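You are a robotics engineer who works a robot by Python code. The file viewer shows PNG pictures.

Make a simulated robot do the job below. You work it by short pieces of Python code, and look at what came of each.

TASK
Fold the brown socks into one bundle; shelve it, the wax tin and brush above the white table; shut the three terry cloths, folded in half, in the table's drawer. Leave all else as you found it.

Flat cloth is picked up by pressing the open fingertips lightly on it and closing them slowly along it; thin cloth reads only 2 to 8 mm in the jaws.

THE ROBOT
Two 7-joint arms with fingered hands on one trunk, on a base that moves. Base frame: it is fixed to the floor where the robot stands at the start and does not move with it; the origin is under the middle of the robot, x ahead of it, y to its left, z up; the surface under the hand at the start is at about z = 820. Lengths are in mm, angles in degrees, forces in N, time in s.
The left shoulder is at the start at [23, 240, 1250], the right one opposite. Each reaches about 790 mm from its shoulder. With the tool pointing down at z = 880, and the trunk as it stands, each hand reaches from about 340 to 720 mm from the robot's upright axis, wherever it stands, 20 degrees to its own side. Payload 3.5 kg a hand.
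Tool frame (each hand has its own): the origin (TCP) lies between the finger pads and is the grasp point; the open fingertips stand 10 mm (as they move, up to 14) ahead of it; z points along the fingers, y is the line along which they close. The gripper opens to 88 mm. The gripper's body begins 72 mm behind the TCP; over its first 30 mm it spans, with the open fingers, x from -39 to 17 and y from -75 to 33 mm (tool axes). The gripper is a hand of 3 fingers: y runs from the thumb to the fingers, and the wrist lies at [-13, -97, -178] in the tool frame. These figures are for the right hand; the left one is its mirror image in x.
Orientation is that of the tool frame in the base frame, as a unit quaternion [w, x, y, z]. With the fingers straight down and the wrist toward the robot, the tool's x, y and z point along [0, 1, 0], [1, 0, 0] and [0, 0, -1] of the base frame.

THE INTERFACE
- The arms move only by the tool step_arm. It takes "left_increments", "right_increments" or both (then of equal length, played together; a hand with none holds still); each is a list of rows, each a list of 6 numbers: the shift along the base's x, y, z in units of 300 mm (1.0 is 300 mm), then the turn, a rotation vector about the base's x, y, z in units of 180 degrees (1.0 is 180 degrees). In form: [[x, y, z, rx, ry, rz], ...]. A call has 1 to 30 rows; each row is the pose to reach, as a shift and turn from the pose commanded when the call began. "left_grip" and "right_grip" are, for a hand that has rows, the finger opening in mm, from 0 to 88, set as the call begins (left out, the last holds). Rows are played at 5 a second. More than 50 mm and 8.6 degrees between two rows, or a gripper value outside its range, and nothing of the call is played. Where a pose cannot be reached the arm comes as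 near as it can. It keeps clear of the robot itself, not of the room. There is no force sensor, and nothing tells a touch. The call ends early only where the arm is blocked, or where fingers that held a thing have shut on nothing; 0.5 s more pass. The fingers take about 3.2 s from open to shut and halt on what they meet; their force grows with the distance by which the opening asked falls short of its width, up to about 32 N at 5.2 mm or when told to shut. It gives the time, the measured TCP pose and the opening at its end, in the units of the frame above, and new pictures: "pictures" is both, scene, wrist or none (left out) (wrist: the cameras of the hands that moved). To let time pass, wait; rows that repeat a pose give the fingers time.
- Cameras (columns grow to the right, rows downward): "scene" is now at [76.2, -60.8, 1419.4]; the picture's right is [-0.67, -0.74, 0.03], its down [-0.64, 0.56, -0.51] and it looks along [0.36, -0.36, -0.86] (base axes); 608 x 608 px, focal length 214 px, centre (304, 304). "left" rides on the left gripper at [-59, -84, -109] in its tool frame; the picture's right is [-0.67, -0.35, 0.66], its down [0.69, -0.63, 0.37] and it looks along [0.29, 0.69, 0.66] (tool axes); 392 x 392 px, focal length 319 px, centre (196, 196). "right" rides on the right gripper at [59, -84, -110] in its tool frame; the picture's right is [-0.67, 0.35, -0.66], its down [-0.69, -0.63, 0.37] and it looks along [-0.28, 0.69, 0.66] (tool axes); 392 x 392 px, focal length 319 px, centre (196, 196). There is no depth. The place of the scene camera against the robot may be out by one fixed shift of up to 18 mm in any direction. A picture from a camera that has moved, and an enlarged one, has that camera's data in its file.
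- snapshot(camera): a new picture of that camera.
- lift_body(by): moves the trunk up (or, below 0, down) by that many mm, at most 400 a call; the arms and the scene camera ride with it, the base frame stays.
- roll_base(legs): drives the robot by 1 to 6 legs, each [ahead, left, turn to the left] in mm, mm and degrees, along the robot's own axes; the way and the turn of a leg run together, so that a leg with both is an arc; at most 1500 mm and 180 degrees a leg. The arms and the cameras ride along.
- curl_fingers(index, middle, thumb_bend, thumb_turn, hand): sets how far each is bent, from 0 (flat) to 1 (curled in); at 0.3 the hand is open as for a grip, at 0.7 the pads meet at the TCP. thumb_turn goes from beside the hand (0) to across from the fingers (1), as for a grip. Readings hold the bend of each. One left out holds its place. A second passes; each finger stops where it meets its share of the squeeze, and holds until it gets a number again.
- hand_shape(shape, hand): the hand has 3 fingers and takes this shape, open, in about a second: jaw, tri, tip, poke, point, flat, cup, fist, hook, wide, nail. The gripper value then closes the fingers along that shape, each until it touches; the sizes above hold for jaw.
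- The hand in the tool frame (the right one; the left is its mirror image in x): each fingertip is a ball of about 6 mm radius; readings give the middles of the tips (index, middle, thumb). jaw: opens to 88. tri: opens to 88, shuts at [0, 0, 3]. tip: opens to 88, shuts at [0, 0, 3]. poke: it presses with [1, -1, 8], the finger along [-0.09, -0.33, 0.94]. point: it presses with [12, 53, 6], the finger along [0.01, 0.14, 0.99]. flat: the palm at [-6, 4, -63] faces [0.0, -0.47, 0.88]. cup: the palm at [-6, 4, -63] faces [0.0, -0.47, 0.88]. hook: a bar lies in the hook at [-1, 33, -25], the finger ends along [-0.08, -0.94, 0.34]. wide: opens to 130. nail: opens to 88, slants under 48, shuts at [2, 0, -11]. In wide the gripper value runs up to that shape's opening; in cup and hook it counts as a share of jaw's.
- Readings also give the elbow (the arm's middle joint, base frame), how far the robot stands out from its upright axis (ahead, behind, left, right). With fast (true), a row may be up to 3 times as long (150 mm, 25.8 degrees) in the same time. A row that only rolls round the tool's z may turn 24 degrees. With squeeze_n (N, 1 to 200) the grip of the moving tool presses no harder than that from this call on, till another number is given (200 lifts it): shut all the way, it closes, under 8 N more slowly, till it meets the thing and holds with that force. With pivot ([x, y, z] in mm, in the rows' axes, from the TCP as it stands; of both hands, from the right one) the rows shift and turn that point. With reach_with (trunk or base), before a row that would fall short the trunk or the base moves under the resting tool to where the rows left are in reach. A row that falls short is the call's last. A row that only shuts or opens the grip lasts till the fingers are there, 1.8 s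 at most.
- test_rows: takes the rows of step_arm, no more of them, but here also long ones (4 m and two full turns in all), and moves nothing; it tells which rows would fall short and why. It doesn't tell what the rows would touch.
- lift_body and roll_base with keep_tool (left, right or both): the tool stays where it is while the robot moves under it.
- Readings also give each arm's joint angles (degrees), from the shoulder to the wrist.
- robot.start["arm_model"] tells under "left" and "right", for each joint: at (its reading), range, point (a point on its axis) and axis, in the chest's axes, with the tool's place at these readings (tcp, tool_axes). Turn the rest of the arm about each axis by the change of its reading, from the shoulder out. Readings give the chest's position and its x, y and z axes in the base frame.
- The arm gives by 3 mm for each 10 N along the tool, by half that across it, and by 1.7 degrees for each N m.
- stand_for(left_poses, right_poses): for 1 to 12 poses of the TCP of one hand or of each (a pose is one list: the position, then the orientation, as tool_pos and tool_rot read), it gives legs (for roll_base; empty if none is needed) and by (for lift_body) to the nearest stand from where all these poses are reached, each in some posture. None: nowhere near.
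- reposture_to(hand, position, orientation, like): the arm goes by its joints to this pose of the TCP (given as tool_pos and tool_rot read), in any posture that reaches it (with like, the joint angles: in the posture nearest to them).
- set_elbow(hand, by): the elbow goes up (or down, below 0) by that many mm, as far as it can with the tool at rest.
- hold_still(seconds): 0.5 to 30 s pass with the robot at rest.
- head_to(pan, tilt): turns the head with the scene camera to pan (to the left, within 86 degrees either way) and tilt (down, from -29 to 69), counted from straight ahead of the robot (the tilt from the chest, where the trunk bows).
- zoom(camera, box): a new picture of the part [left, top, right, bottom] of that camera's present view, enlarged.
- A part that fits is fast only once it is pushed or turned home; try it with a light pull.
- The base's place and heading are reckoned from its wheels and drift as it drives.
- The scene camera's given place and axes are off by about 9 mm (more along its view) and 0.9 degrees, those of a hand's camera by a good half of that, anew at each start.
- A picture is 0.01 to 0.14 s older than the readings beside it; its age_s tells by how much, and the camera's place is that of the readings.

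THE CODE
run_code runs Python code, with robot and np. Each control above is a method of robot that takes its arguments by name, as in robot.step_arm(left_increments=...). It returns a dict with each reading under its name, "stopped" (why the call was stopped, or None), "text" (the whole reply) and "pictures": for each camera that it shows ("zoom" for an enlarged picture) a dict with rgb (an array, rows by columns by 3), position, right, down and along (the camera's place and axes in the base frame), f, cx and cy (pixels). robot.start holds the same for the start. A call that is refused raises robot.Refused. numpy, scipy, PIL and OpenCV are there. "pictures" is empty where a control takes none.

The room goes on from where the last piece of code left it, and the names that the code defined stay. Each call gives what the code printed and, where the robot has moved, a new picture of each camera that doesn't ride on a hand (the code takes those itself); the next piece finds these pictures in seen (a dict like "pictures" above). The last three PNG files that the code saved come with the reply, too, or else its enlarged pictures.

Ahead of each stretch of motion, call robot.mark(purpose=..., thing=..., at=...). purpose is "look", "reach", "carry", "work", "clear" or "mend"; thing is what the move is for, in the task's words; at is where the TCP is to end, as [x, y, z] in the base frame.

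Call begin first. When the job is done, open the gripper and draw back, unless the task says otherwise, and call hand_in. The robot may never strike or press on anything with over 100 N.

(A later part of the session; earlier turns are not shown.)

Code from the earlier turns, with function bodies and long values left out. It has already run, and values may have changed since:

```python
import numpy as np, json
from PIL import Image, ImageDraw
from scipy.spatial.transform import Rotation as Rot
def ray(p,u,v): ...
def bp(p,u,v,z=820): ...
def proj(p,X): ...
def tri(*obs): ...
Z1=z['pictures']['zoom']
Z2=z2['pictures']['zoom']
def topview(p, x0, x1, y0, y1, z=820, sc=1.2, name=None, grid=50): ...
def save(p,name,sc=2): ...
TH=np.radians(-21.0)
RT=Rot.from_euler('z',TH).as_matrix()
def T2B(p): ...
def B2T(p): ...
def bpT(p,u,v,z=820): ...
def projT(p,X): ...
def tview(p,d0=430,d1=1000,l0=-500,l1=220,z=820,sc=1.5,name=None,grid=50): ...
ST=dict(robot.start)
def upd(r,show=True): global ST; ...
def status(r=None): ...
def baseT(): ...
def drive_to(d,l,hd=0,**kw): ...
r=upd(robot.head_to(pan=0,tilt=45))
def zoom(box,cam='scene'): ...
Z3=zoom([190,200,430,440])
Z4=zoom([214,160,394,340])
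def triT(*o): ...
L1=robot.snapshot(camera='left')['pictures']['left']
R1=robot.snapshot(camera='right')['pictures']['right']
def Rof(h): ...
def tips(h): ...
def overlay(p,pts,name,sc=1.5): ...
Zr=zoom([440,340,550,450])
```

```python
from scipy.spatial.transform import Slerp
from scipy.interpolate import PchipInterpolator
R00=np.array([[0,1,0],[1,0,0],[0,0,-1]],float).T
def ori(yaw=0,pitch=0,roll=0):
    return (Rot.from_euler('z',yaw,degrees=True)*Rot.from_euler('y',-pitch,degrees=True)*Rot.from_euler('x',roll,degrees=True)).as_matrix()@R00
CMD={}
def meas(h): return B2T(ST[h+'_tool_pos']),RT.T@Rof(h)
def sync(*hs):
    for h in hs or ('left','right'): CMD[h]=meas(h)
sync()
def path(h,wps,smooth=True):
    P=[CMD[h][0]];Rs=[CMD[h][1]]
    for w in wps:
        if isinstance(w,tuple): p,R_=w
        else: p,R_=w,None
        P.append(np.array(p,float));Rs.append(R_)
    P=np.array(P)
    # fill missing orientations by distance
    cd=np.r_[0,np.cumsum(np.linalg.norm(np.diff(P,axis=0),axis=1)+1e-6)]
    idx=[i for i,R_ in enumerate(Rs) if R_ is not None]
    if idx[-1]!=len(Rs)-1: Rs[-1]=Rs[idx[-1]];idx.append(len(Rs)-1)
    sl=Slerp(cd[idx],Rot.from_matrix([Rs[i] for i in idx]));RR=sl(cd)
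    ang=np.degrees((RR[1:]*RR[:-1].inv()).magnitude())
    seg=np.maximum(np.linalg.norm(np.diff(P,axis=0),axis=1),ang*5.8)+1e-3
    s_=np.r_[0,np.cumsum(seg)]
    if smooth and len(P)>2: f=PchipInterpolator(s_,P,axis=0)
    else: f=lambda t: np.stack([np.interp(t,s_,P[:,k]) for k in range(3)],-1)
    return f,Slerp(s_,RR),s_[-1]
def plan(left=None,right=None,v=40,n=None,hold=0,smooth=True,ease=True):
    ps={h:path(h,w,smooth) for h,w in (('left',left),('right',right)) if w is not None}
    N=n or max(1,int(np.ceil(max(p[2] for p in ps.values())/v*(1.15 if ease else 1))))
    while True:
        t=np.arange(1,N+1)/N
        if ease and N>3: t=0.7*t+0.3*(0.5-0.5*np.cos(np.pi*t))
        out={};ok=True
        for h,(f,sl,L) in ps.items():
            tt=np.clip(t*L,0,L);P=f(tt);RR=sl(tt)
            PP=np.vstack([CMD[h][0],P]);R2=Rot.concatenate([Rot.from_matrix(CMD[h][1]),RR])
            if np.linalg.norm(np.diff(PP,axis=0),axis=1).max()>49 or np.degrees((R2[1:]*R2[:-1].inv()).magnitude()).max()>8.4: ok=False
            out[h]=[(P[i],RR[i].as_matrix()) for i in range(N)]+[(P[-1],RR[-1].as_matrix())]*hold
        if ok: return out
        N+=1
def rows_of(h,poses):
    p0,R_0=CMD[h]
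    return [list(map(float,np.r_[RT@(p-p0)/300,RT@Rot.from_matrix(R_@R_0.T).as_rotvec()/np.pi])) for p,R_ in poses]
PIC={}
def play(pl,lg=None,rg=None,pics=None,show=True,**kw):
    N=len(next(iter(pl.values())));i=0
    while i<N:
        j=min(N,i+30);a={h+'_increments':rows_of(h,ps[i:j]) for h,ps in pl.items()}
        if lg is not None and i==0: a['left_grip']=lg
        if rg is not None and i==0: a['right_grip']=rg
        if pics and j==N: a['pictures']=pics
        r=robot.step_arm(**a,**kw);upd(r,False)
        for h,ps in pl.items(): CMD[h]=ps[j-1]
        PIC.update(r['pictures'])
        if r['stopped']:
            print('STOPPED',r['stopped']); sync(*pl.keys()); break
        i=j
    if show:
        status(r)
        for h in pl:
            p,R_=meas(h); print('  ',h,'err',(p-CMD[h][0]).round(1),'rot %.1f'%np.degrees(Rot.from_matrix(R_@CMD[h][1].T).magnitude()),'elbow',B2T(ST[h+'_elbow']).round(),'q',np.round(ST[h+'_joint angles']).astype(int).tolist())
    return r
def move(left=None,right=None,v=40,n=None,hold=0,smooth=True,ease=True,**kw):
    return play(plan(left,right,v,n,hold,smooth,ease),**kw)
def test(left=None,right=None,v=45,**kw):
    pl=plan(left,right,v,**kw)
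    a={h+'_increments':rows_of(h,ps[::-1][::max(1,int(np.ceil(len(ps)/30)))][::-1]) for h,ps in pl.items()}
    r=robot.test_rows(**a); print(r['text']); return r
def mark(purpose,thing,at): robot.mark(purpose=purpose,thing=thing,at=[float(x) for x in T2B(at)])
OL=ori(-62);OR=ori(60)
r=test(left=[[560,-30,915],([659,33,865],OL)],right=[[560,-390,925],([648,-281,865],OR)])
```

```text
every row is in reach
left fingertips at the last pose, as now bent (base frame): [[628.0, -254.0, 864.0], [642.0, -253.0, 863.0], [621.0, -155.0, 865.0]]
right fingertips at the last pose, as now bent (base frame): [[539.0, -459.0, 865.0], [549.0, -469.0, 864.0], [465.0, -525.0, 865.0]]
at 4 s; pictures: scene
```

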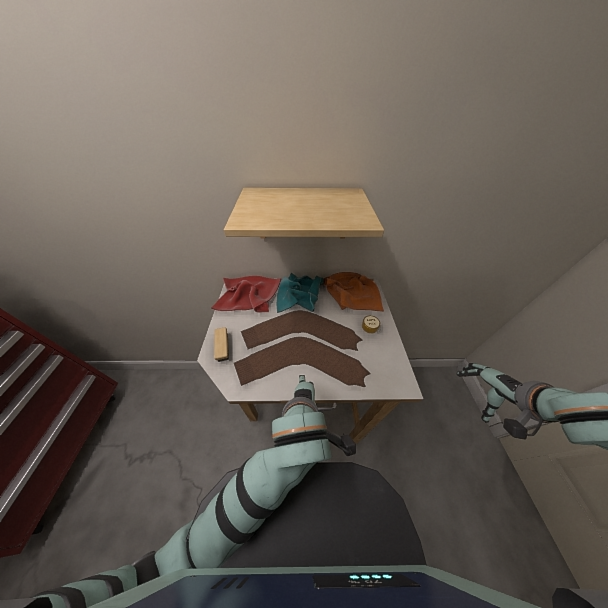

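```python
mark('reach','far brown sock',[659,33,860])
r=move(left=[[560,-30,910],([659,33,860],OL)],right=[[560,-390,920],([648,-281,860],OR)],lg=52,rg=52,pics='both')
print(ST['left_fingertips'],ST['right_fingertips'])
L2=PIC['left'];R2=PIC['right'];Z5=zoom([210,250,410,450])
def pair(name='w.png',sc=1.5):
    ims=[Image.fromarray(PIC[h]['rgb']).resize((int(392*sc),)*2,Image.LANCZOS) for h in ('left','right') if h in PIC]
    W=Image.new('RGB',(sum(i.width for i in ims),ims[0].height))
    for k,i in enumerate(ims): W.paste(i,(k*i.width,0))
    W.save(name)
pair(); overlay(Z5,np.vstack([tips('left'),tips('right')]),'z.png',1.6)
```

```text
t=7.0 stop=None | L T[659.8  33.7 859.4] gap 52.3 | R T[ 648.9 -280.8  861.4] gap 51.4
   left err [ 0.8  0.7 -0.6] rot 0.4 elbow [ 355.  226. 1051.] q [37, 32, -28, 74, 88, -74, -23]
   right err [0.9 0.2 1.4] rot 0.3 elbow [ 380. -532. 1105.] q [47, 42, -56, 79, 92, -53, -13]
[[-6.0, 32.1, 3.1], [9.5, 31.9, 3.2], [-0.3, -33.1, 3.7]] [[4.6, 31.9, 4.1], [-8.8, 31.9, 3.2], [1.0, -31.7, 3.6]]
at 7 s; pictures: scene, w.png, z.png
```

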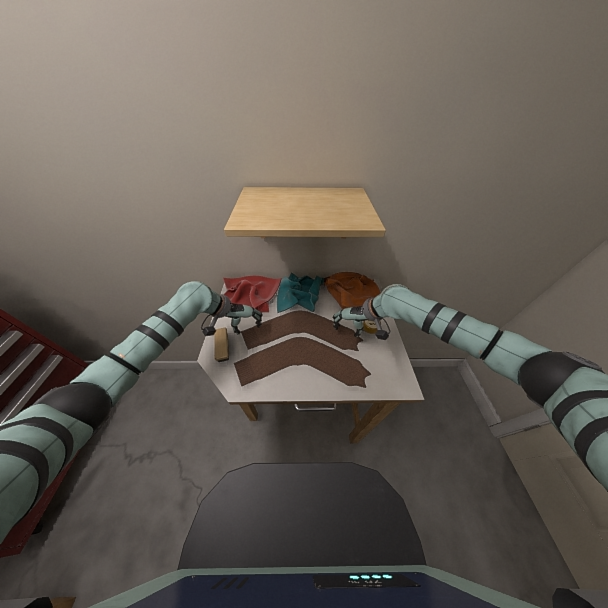

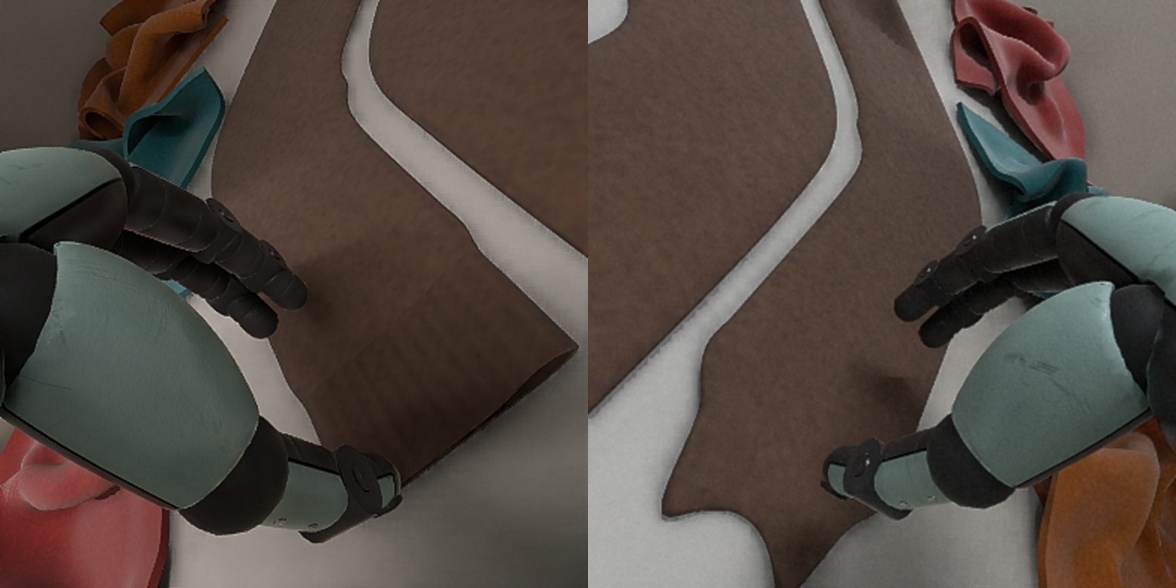

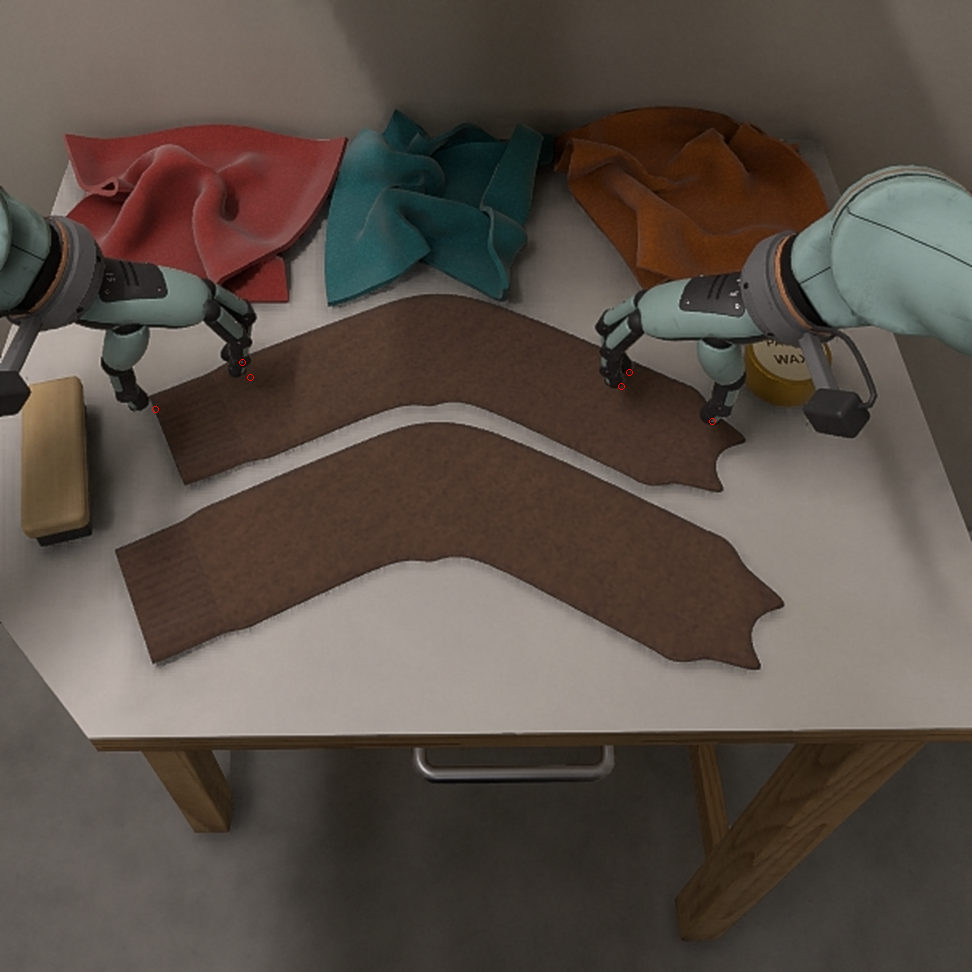

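```python
Za=zoom([222,295,277,350]);Zb=zoom([320,295,375,350])
overlay(Za,tips('left'),'za.png',1.2);overlay(Zb,tips('right'),'zb.png',1.2)
TL=tips('left');TR=tips('right')
overlay(L2,TL,'a.png',1.5);overlay(R2,TR,'b.png',1.5)
W=Image.new('RGB',(1176,588));W.paste(Image.open('a.png'),(0,0));W.paste(Image.open('b.png'),(588,0));W.save('w.png')
import os;os.remove('a.png');os.remove('b.png')
for X in TL: print(proj(Za,X)*1.2)
for X in TR: print(proj(Zb,X)*1.2)
```

```text
[523.21 433.69]
[501.27 390.48]
[264.25 520.45]
[235.14 457.46]
[257.17 417.59]
[482.88 553.19]
at 7 s; pictures: za.png, zb.png, w.png
```

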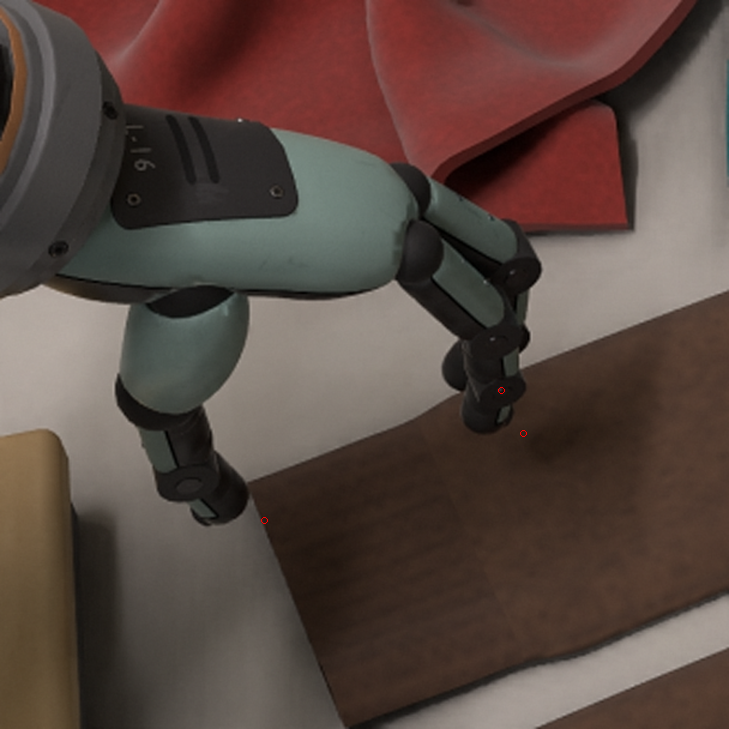

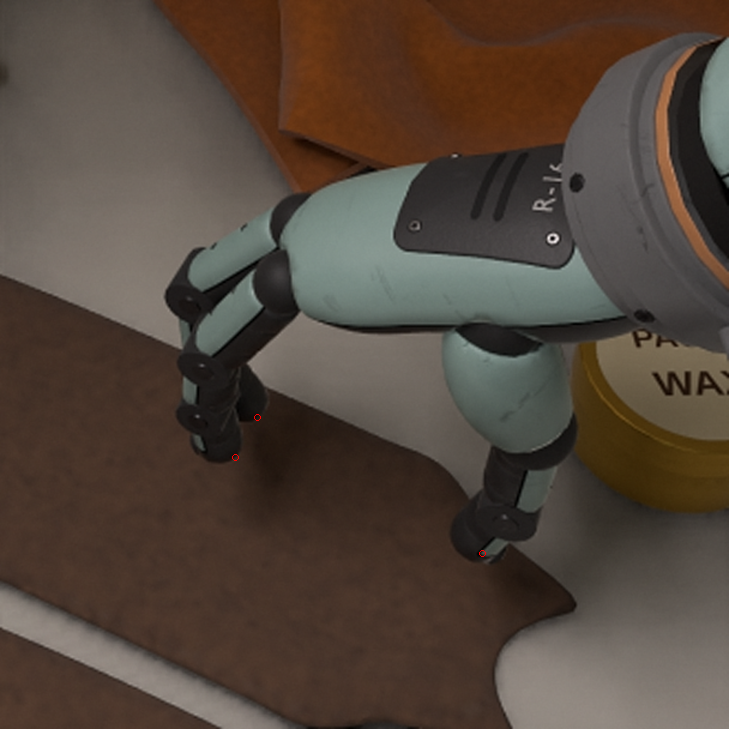

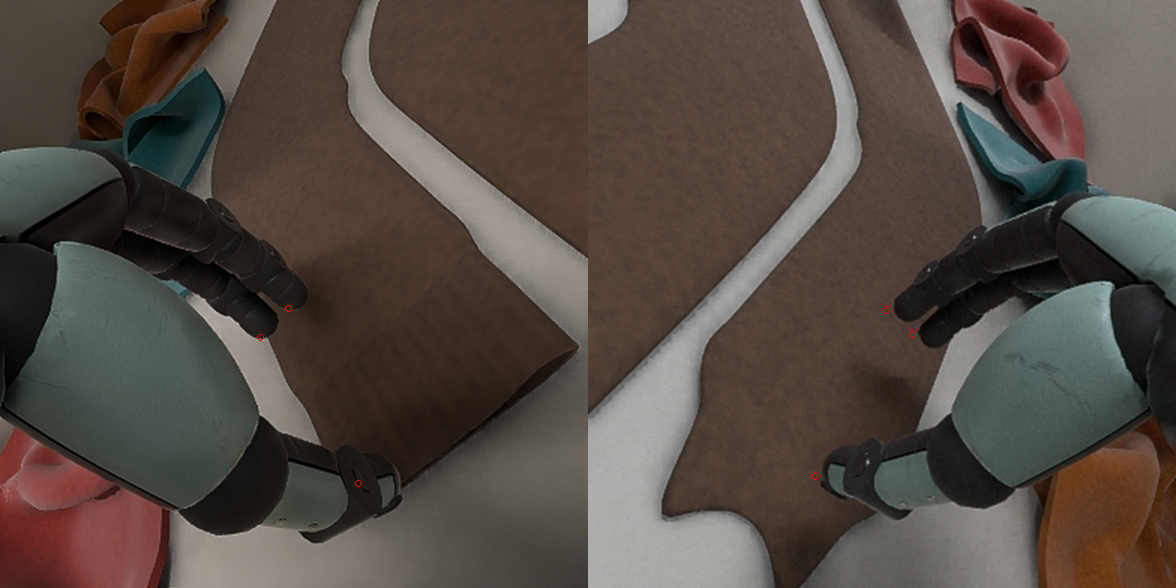

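```python
from scipy.optimize import least_squares
def corr(p,c):
    Rm=np.array([p['right'],p['down'],p['along']]).T
    U,_,Vt=np.linalg.svd(Rm);Rm=U@Vt
    R2_=Rm@Rot.from_rotvec(np.radians(c[3:6])).as_matrix()
    q=dict(p);q['position']=np.array(p['position'])+Rm@c[:3];q['right'],q['down'],q['along']=R2_.T;return q
known=[('scene',Za,TL[0],(484,412),1.2),('scene',Za,TL[1],(464,368),1.2),('scene',Za,TL[2],(226,502),1.2),
('scene',Zb,TR[0],(220,440),1.2),('scene',Zb,TR[1],(246,400),1.2),('scene',Zb,TR[2],(473,535),1.2),
('left',L2,TL[0],(290,291),1.5),('left',L2,TL[1],(260,320),1.5),('left',L2,TL[2],(378,475),1.5),
('right',R2,TR[0],(324,304),1.5),('right',R2,TR[1],(349,330),1.5),('right',R2,TR[2],(254,468),1.5)]
feat={'cuffA':[('left',L2,(577,347),1.5),('scene',Z5,(187,484),1.6)],
'toeA':[('right',R2,(76,517),1.5),('scene',Z5,(722,490),1.6)],
'tealL':[('right',R2,(371,104),1.5),('scene',Z5,(329,303),1.6)],
'tealR':[('left',L2,(205,70),1.5),('scene',Z5,(503,298),1.6)],
'redR':[('right',R2,(369,80),1.5),('scene',Z5,(288,301),1.6)],
't3':[('scene',Z3,(944,805),1.6)],
}
q_=np.array([[460,-476,820]]);uv=proj(R1,T2B(q_[0]));feat['t3'].append(('right',R1,tuple(uv),1))
feat['t1']=[('scene',Z3,(29,651),1.6),('left',L1,tuple(proj(L1,T2B([579,205,820]))),1)]
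feat['t2']=[('scene',Z3,(156,814),1.6)]
zpri=dict(cuffA=(823,3),toeA=(823,3),t3=(820,1),t1=(820,1),t2=(820,1))
names=list(feat)
def res(x):
    C=dict(scene=x[0:6],left=x[6:12],right=x[12:18]);r=[]
    for k,c in C.items():
        r+=list(c[:3]/(9 if k=='scene' else 4))+list(c[3:]/(0.7 if k=='scene' else 0.4))
    def e(cam,p,X,uv,sc,sig):
        q=corr(p,C[cam]);o,d=ray(q,uv[0]/sc,uv[1]/sc);v=X-o;return list((v-d*(v@d))/sig)
    for cam,p,X,uv,sc in known: r+=e(cam,p,X,uv,sc,1.2)
    for i,n in enumerate(names):
        X=x[19+3*i:22+3*i]
        for cam,p,uv,sc in feat[n]: r+=e(cam,p,X,uv,sc,1.2)
        if n in zpri: r.append((X[2]-zpri[n][0]-x[18])/zpri[n][1])
    r.append(x[18]/5)
    return np.array(r)
x0=np.r_[np.zeros(19),np.concatenate([bp(feat[n][0][1],feat[n][0][2][0]/feat[n][0][3],feat[n][0][2][1]/feat[n][0][3]) for n in names])]
sol=least_squares(res,x0);x=sol.x
CAL=dict(scene=x[0:6],left=x[6:12],right=x[12:18]);print(CAL,'dz',x[18],sol.cost)
for i,n in enumerate(names): print(n,B2T(x[19+3*i:22+3*i]))
tview(corr(Z3,CAL['scene']),name='top.png',z=822);
```

```text
{'scene': array([ 1.56,  6.85, 12.05,  0.08,  0.31, -0.24]), 'left': array([-2.71,  5.61, 11.95, -0.29,  0.62,  0.26]), 'right': array([-7.33,  1.85, -0.26, -0.02, -0.45, -0.11])} dz 1.6838940862753256 19.232221468040596
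cuffA [599.29  31.28 825.5 ]
toeA [ 598.13 -317.79  823.99]
tealL [756.98 -48.81 822.76]
tealR [ 740.34 -177.99  851.46]
redR [761.7  -17.27 820.18]
t3 [ 450.64 -470.74  821.58]
t1 [564.17 181.26 821.84]
t2 [445.45  57.65 821.68]
at 7 s; pictures: top.png
```

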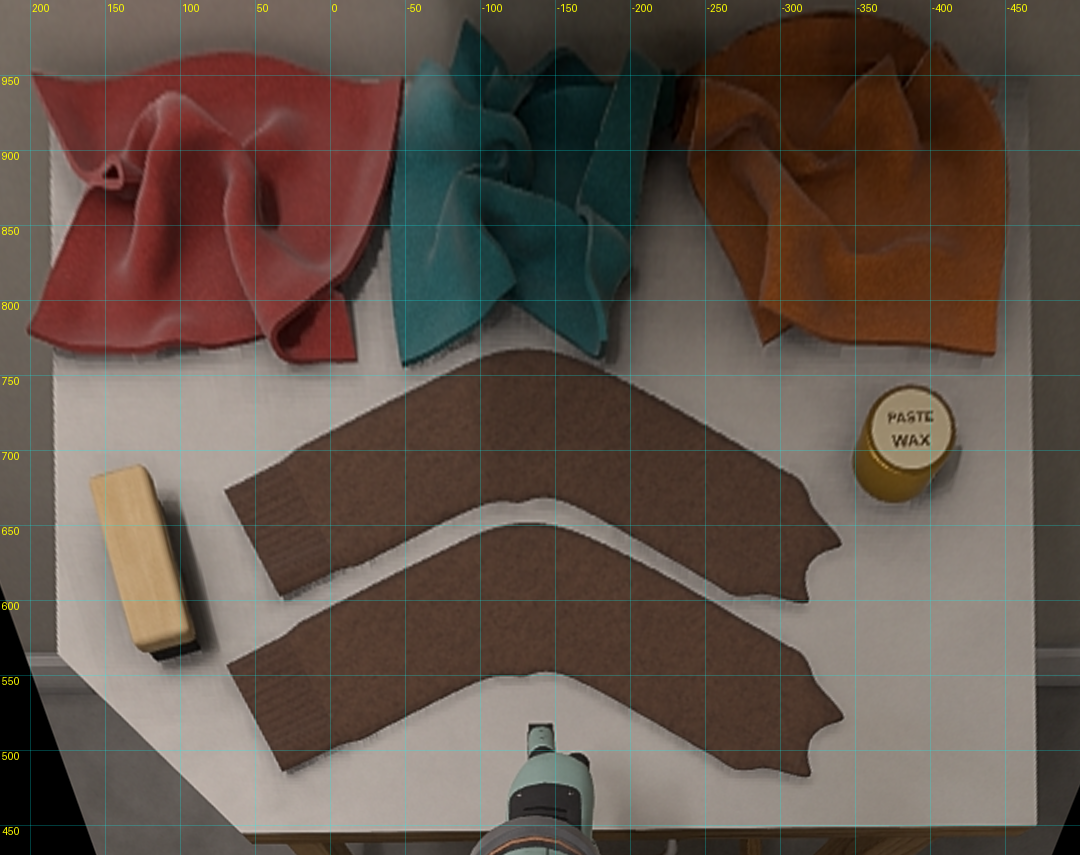

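```python
def cz(box,cam='scene'): return corr(zoom(box,cam),CAL[cam])
def cs(cam): return corr(robot.snapshot(camera=cam)['pictures'][cam],CAL[cam])
def hands():
    for h in ('left','right'): print(h,'bend',ST[h+'_bend'],'tips',ST[h+'_fingertips'],'tipz',tips(h)[:,2].round(1))
mark('reach','far brown sock',[656,15,831])
r=move(left=[[656,16,843],[656,15,831]],right=[[648,-279,843],[648,-279,831]],v=10)
hands()
```

```text
t=8.5 stop=None | L T[656.9  15.5 832. ] gap 52.3 | R T[ 648.2 -278.9  832.8] gap 51.7
   left err [0.9 0.5 1. ] rot 0.3 elbow [ 353.  210. 1041.] q [36, 28, -30, 70, 85, -70, -26]
   right err [0.2 0.1 1.8] rot 0.3 elbow [ 378. -520. 1090.] q [45, 39, -56, 74, 92, -51, -18]
left bend [0.46, 0.46, 0.47, 0.99] tips [[-6.0, 32.1, 3.1], [9.5, 31.9, 3.2], [-0.3, -33.1, 3.7]] tipz [829.  828.9 828.2]
right bend [0.46, 0.47, 0.47, 1.0] tips [[4.6, 31.9, 4.1], [-8.8, 31.9, 3.2], [1.0, -31.7, 3.6]] tipz [828.7 829.6 829.2]
at 8 s; pictures: scene
```

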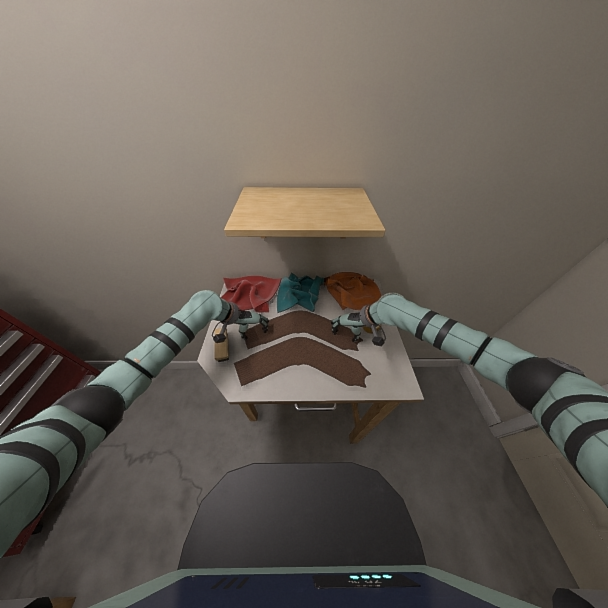

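```python
def wz(name='w.png',sc=1.0,bl=(130,130,330,380),br=(62,130,262,380)):
    a=zoom([115,140,345,370],'left');b=zoom([47,140,277,370],'right')
    ims=[Image.fromarray(p['rgb']).resize((600,600),Image.LANCZOS) for p in (a,b)]
    W=Image.new('RGB',(1200,600));W.paste(ims[0],(0,0));W.paste(ims[1],(600,0));W.save(name)
wz()
save(zoom([225,290,385,400]),'z.png',1.5)
```

```text
at 8 s; pictures: w.png, z.png
```

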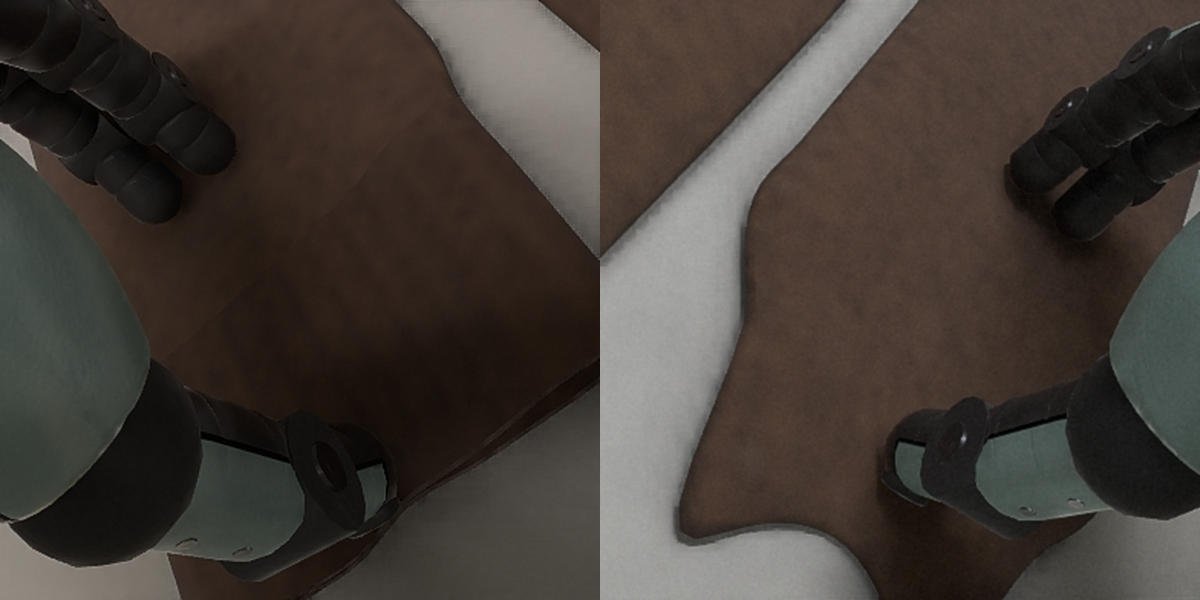

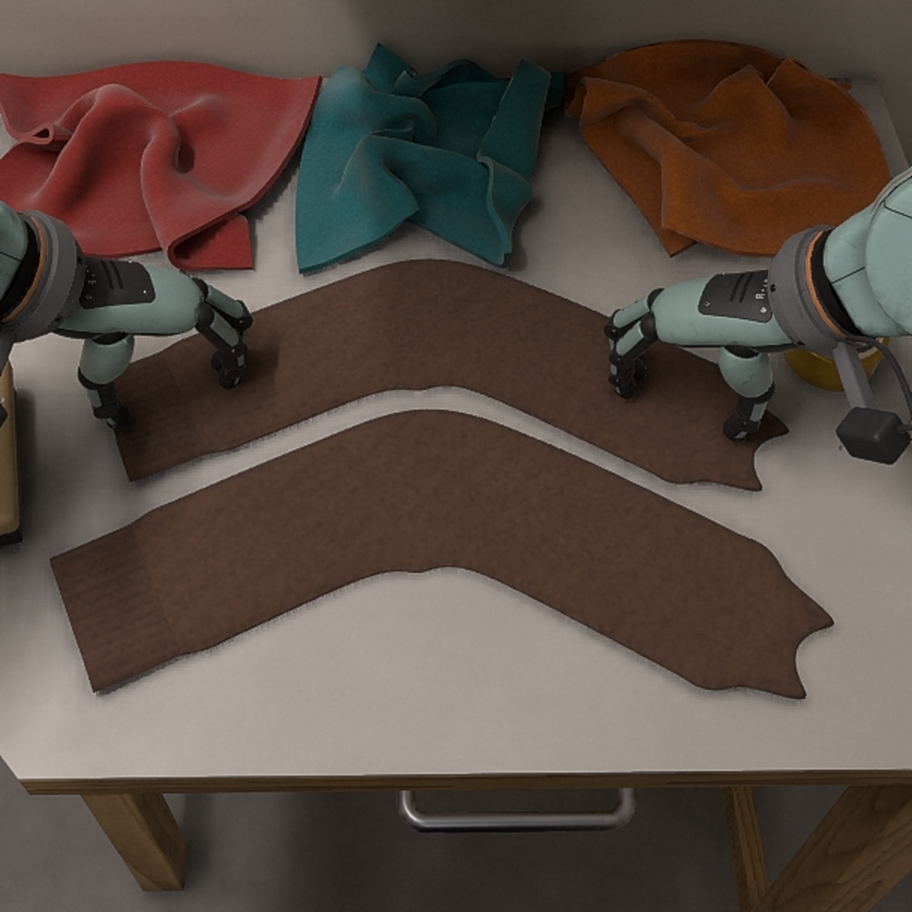

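```python
mark('reach','far brown sock',[665,-2,828])
yl=OL[:,1];yr=OR[:,1]
pl=np.array([656,15,828.]);pr=np.array([648,-279,828.])
PL={'left':[(pl+yl*20*min(1,max(0,(i-1)/9)),OL) for i in range(13)],'right':[(pr+yr*20*min(1,max(0,(i-1)/9)),OR) for i in range(13)]}
r=play(PL,lg=0,rg=0)
hands();wz();save(zoom([225,270,385,400]),'z.png',1.5)
```

```text
t=11.6 stop=None | L T[666.   -2.3 831.4] gap 0.0 | R T[ 658.  -261.   831.8] gap 0.0
   left err [0.7 0.4 3.4] rot 0.2 elbow [ 365.  194. 1044.] q [39, 26, -31, 66, 84, -70, -26]
   right err [-0.   0.6  3.8] rot 0.3 elbow [ 388. -502. 1089.] q [47, 36, -56, 70, 91, -51, -18]
left bend [0.71, 0.72, 0.64, 1.0] tips [[-5.4, 0.2, 3.2], [9.8, 1.1, 1.3], [0.4, -12.6, 2.1]] tipz [828.2 830.1 829.3]
right bend [0.7, 0.72, 0.7, 1.0] tips [[4.2, 1.9, 3.2], [-8.0, 1.0, 2.8], [-0.2, -9.0, 3.4]] tipz [828.6 829.  828.4]
at 12 s; pictures: scene, w.png, z.png
```

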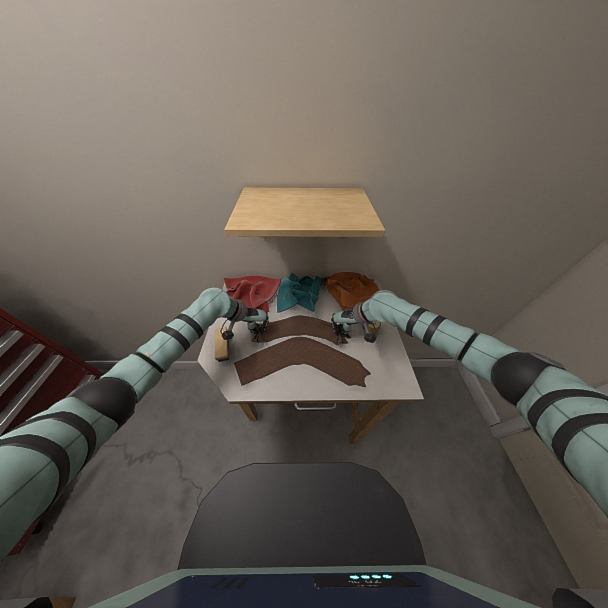

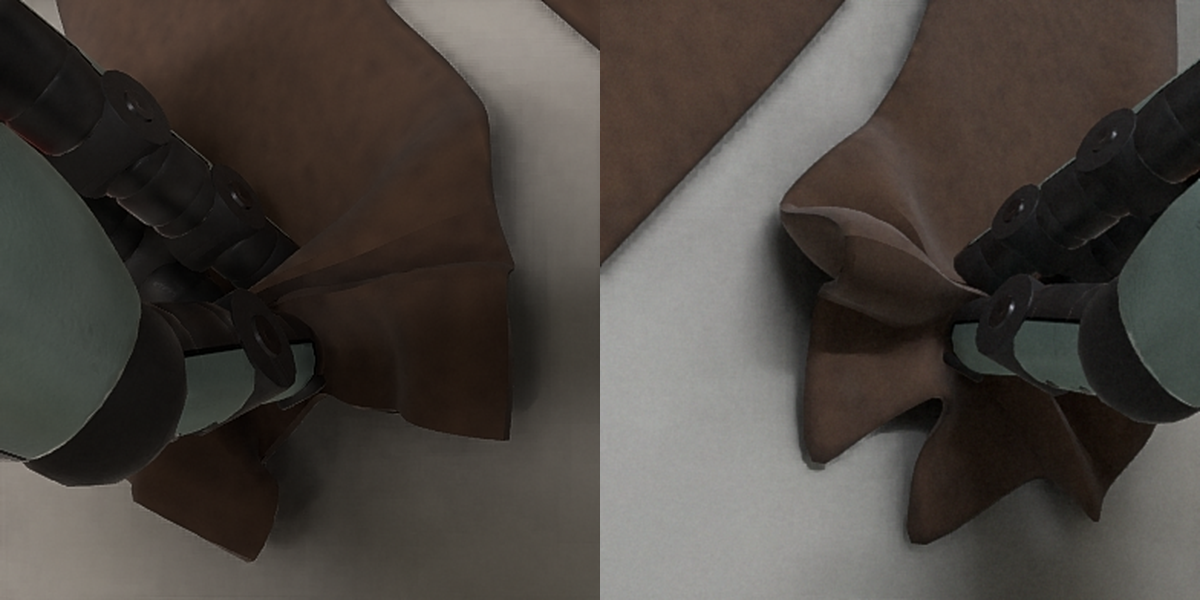

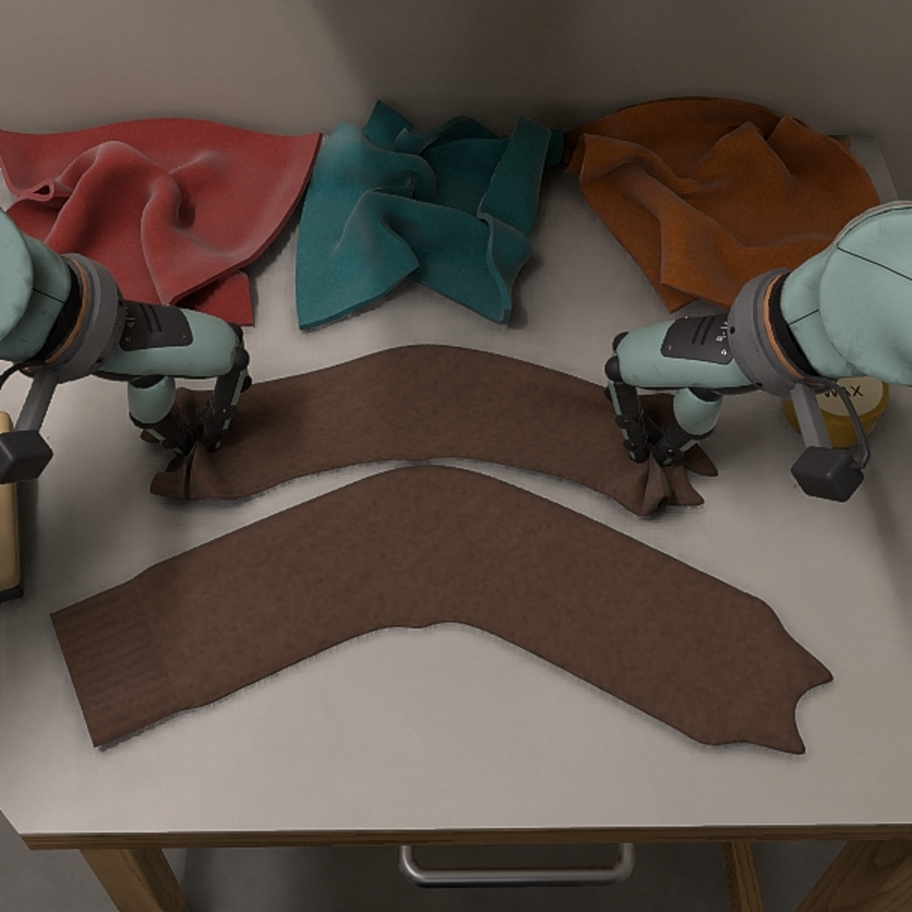

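```python
mark('carry','far brown sock',[552,-8,880])
r=move(left=[[665,-4,850],[650,-8,885],[600,-10,895],[560,-10,885]],right=[[658,-259,850],[643,-256,885],[593,-254,895],[553,-254,885]],v=22)
hands();wz();Z6=cz([215,270,395,410]);save(Z6,'z.png',1.5)
```

```text
t=14.3 stop=None | L T[559.7  -9.5 886.6] gap 0.0 | R T[ 553.2 -253.5  886.3] gap 0.0
   left err [-0.3  0.5  1.6] rot 0.3 elbow [ 299.  258. 1032.] q [25, 37, -32, 104, 79, -78, 0]
   right err [0.2 0.5 1.3] rot 0.3 elbow [ 345. -572. 1108.] q [41, 51, -58, 107, 75, -56, 13]
left bend [0.71, 0.71, 0.65, 1.0] tips [[-5.7, 0.1, 2.9], [8.7, 0.2, 2.7], [0.7, -13.0, 2.6]] tipz [883.7 883.9 884. ]
right bend [0.7, 0.72, 0.7, 1.0] tips [[4.9, 2.5, 4.0], [-8.9, -0.5, 2.8], [-0.2, -9.0, 3.4]] tipz [882.3 883.5 882.9]
at 14 s; pictures: scene, w.png, z.png
```

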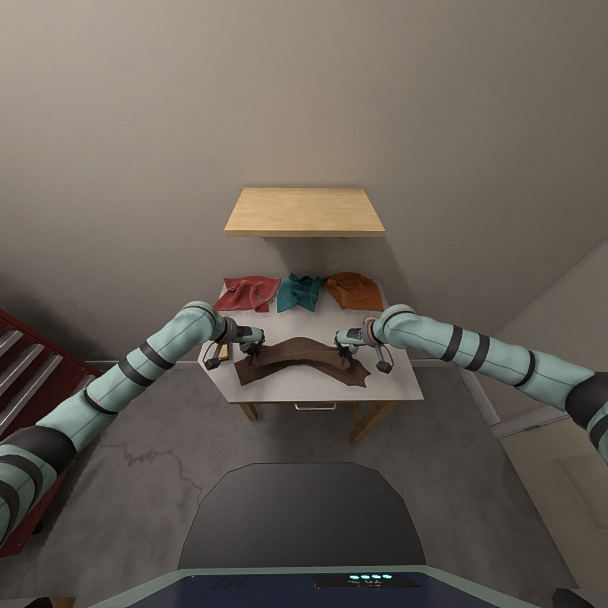

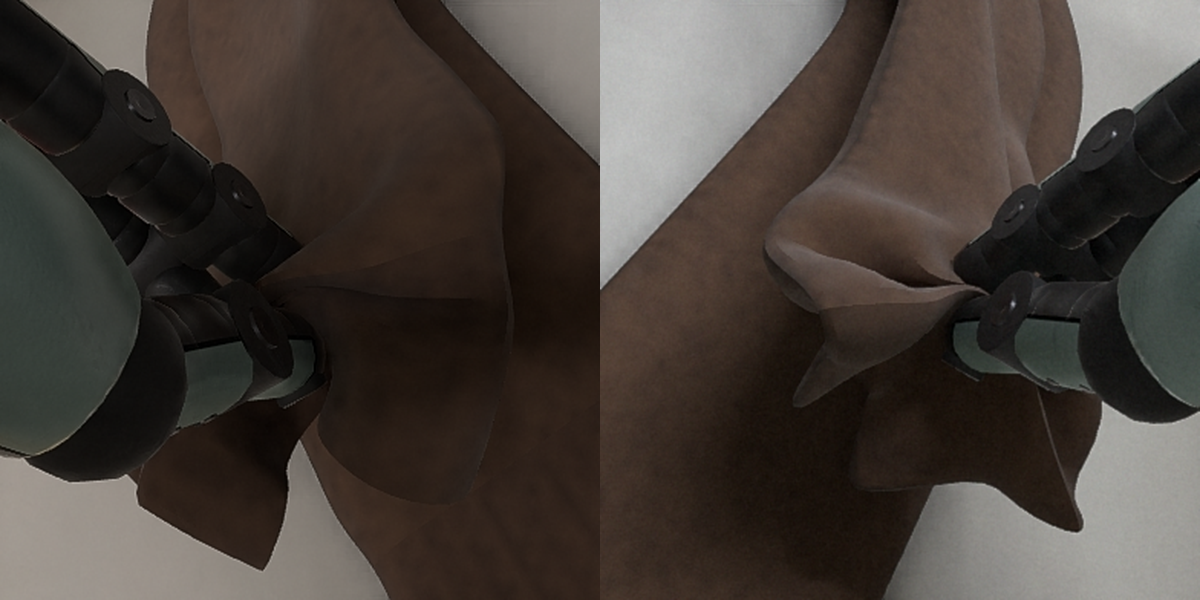

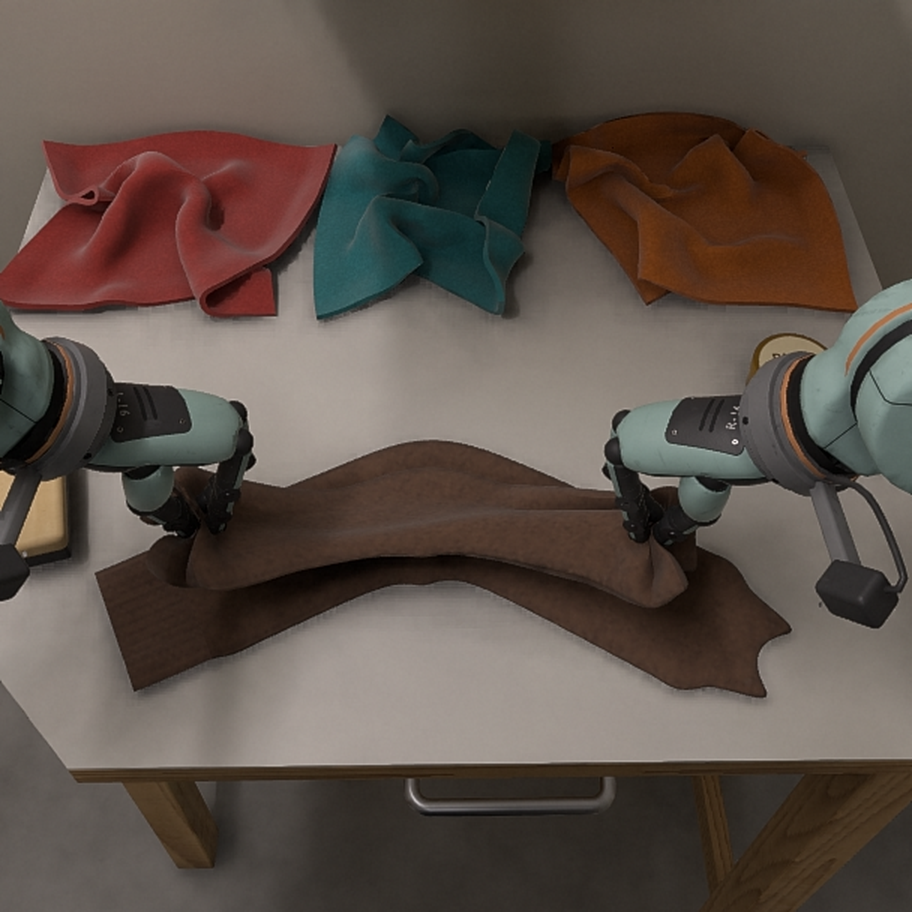

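```python
mark('carry','far brown sock',[554,-11,835])
r=move(left=[[556,-11,860],[554,-11,835]],right=[[550,-252,860],[548,-253,835]],v=14)
Z7=cz([215,270,395,410]);save(Z7,'z0.png',1.2)
pl=CMD['left'][0];pr=CMD['right'][0]
PL={'left':[(pl-yl*26*min(1,(i+1)/6),OL) for i in range(7)],'right':[(pr-yr*26*min(1,(i+1)/6),OR) for i in range(7)]}
r=play(PL,lg=52,rg=52)
hands();wz();Z7=cz([215,270,395,410]);save(Z7,'z.png',1.5)
```

```text
t=15.7 stop=None | L T[553.7 -10.4 836.2] gap 0.0 | R T[ 548.3 -253.   836.3] gap 0.0
   left err [-0.3  0.6  1.2] rot 0.3 elbow [ 281.  244. 1013.] q [21, 33, -32, 98, 74, -72, -8]
   right err [ 0.3 -0.   1.3] rot 0.3 elbow [ 334. -561. 1083.] q [37, 47, -59, 101, 70, -50, 8]
t=17.4 stop=None | L T[541.4  12.  836.2] gap 52.1 | R T[ 535.3 -275.2  836. ] gap 50.0
   left err [-0.3  0.1  1.2] rot 0.3 elbow [ 266.  263. 1017.] q [18, 36, -31, 101, 76, -72, -9]
   right err [0.3 0.4 1. ] rot 0.3 elbow [ 319. -580. 1090.] q [34, 51, -59, 104, 70, -48, 6]
left bend [0.46, 0.46, 0.46, 1.0] tips [[-4.3, 32.4, 3.8], [9.1, 31.9, 2.7], [-0.5, -33.2, 2.5]] tipz [832.5 833.6 833.6]
right bend [0.47, 0.46, 0.48, 1.0] tips [[4.5, 31.6, 2.8], [-8.5, 31.9, 4.7], [0.1, -32.9, 1.3]] tipz [833.3 831.4 834.6]
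at 17 s; pictures: scene, z0.png, w.png, z.png
```

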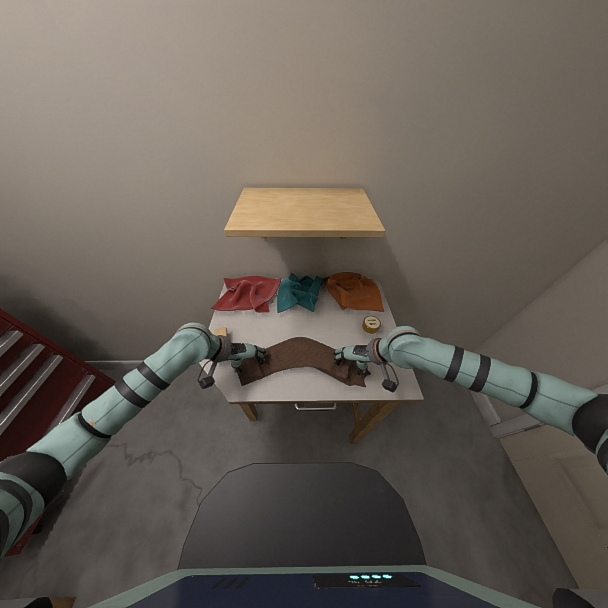

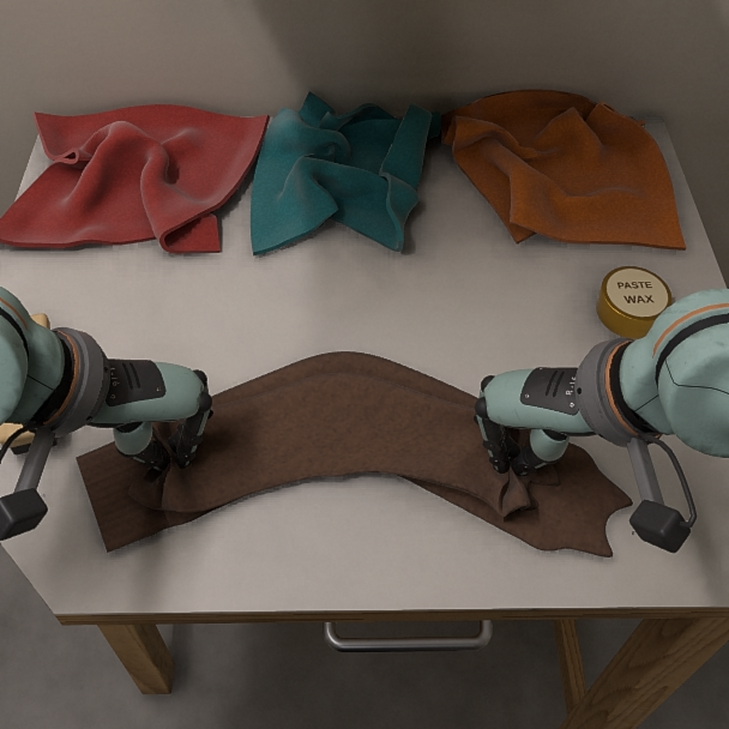

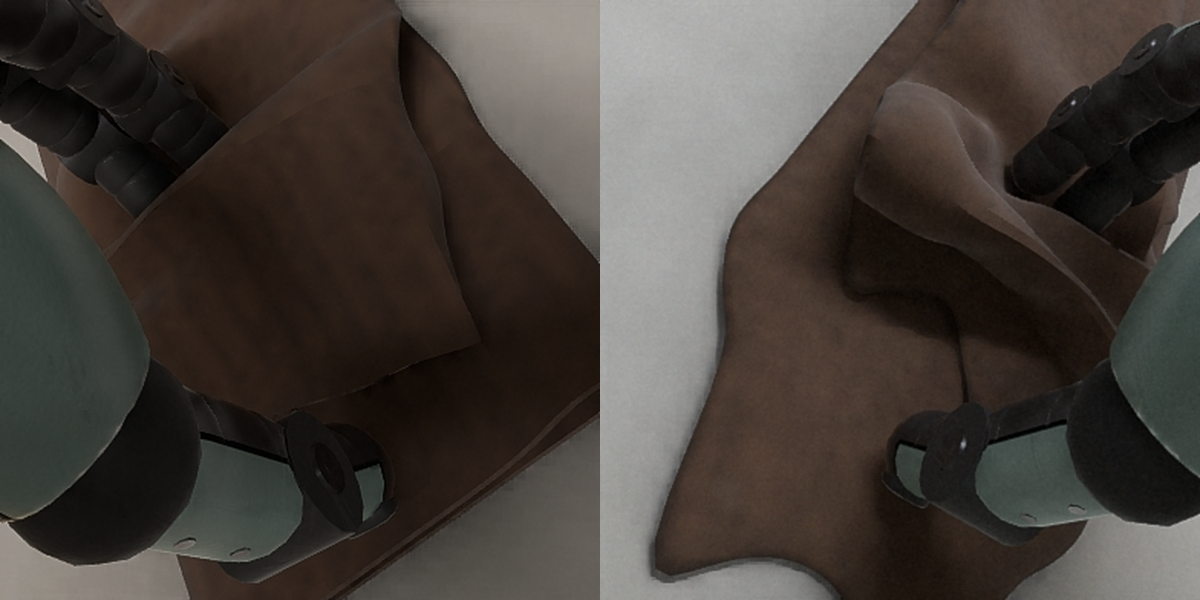

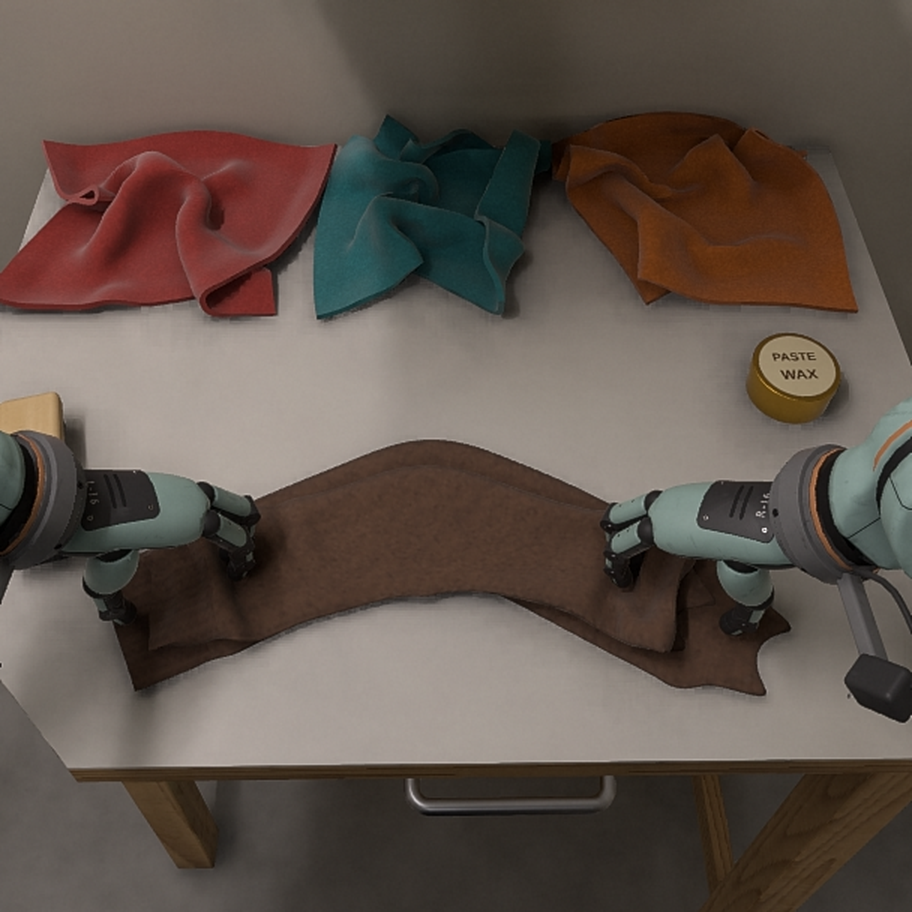

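```python
O90=ori(90)
mark('reach','brown socks',[592,-134,850])
r=move(left=[[541,12,865],[545,60,920],([560,120,935],ori(-62))],right=[[535,-275,868],[560,-215,885],([592,-136,865],ori(88)),([592,-134,850],O90)],v=32,rg=72,pics='wrist')
Z8=cz([215,270,395,410]);save(Z8,'z.png',1.5);tview(Z8,name='top.png',z=826,d1=780,l0=-400,l1=130,sc=2);save(PIC['right'],'w.png',1.5)
```

```text
t=20.0 stop=None | L T[559.6 120.4 936.3] gap 52.1 | R T[ 592.1 -133.   851.5] gap 71.2
   left err [-0.4  0.4  1.3] rot 0.4 elbow [ 265.  332. 1084.] q [20, 54, -19, 106, 101, -81, -12]
   right err [0.1 1.  1.5] rot 0.2 elbow [ 417. -441. 1094.] q [54, 25, -63, 72, 101, -61, -31]
at 20 s; pictures: scene, z.png, top.png, w.png
```

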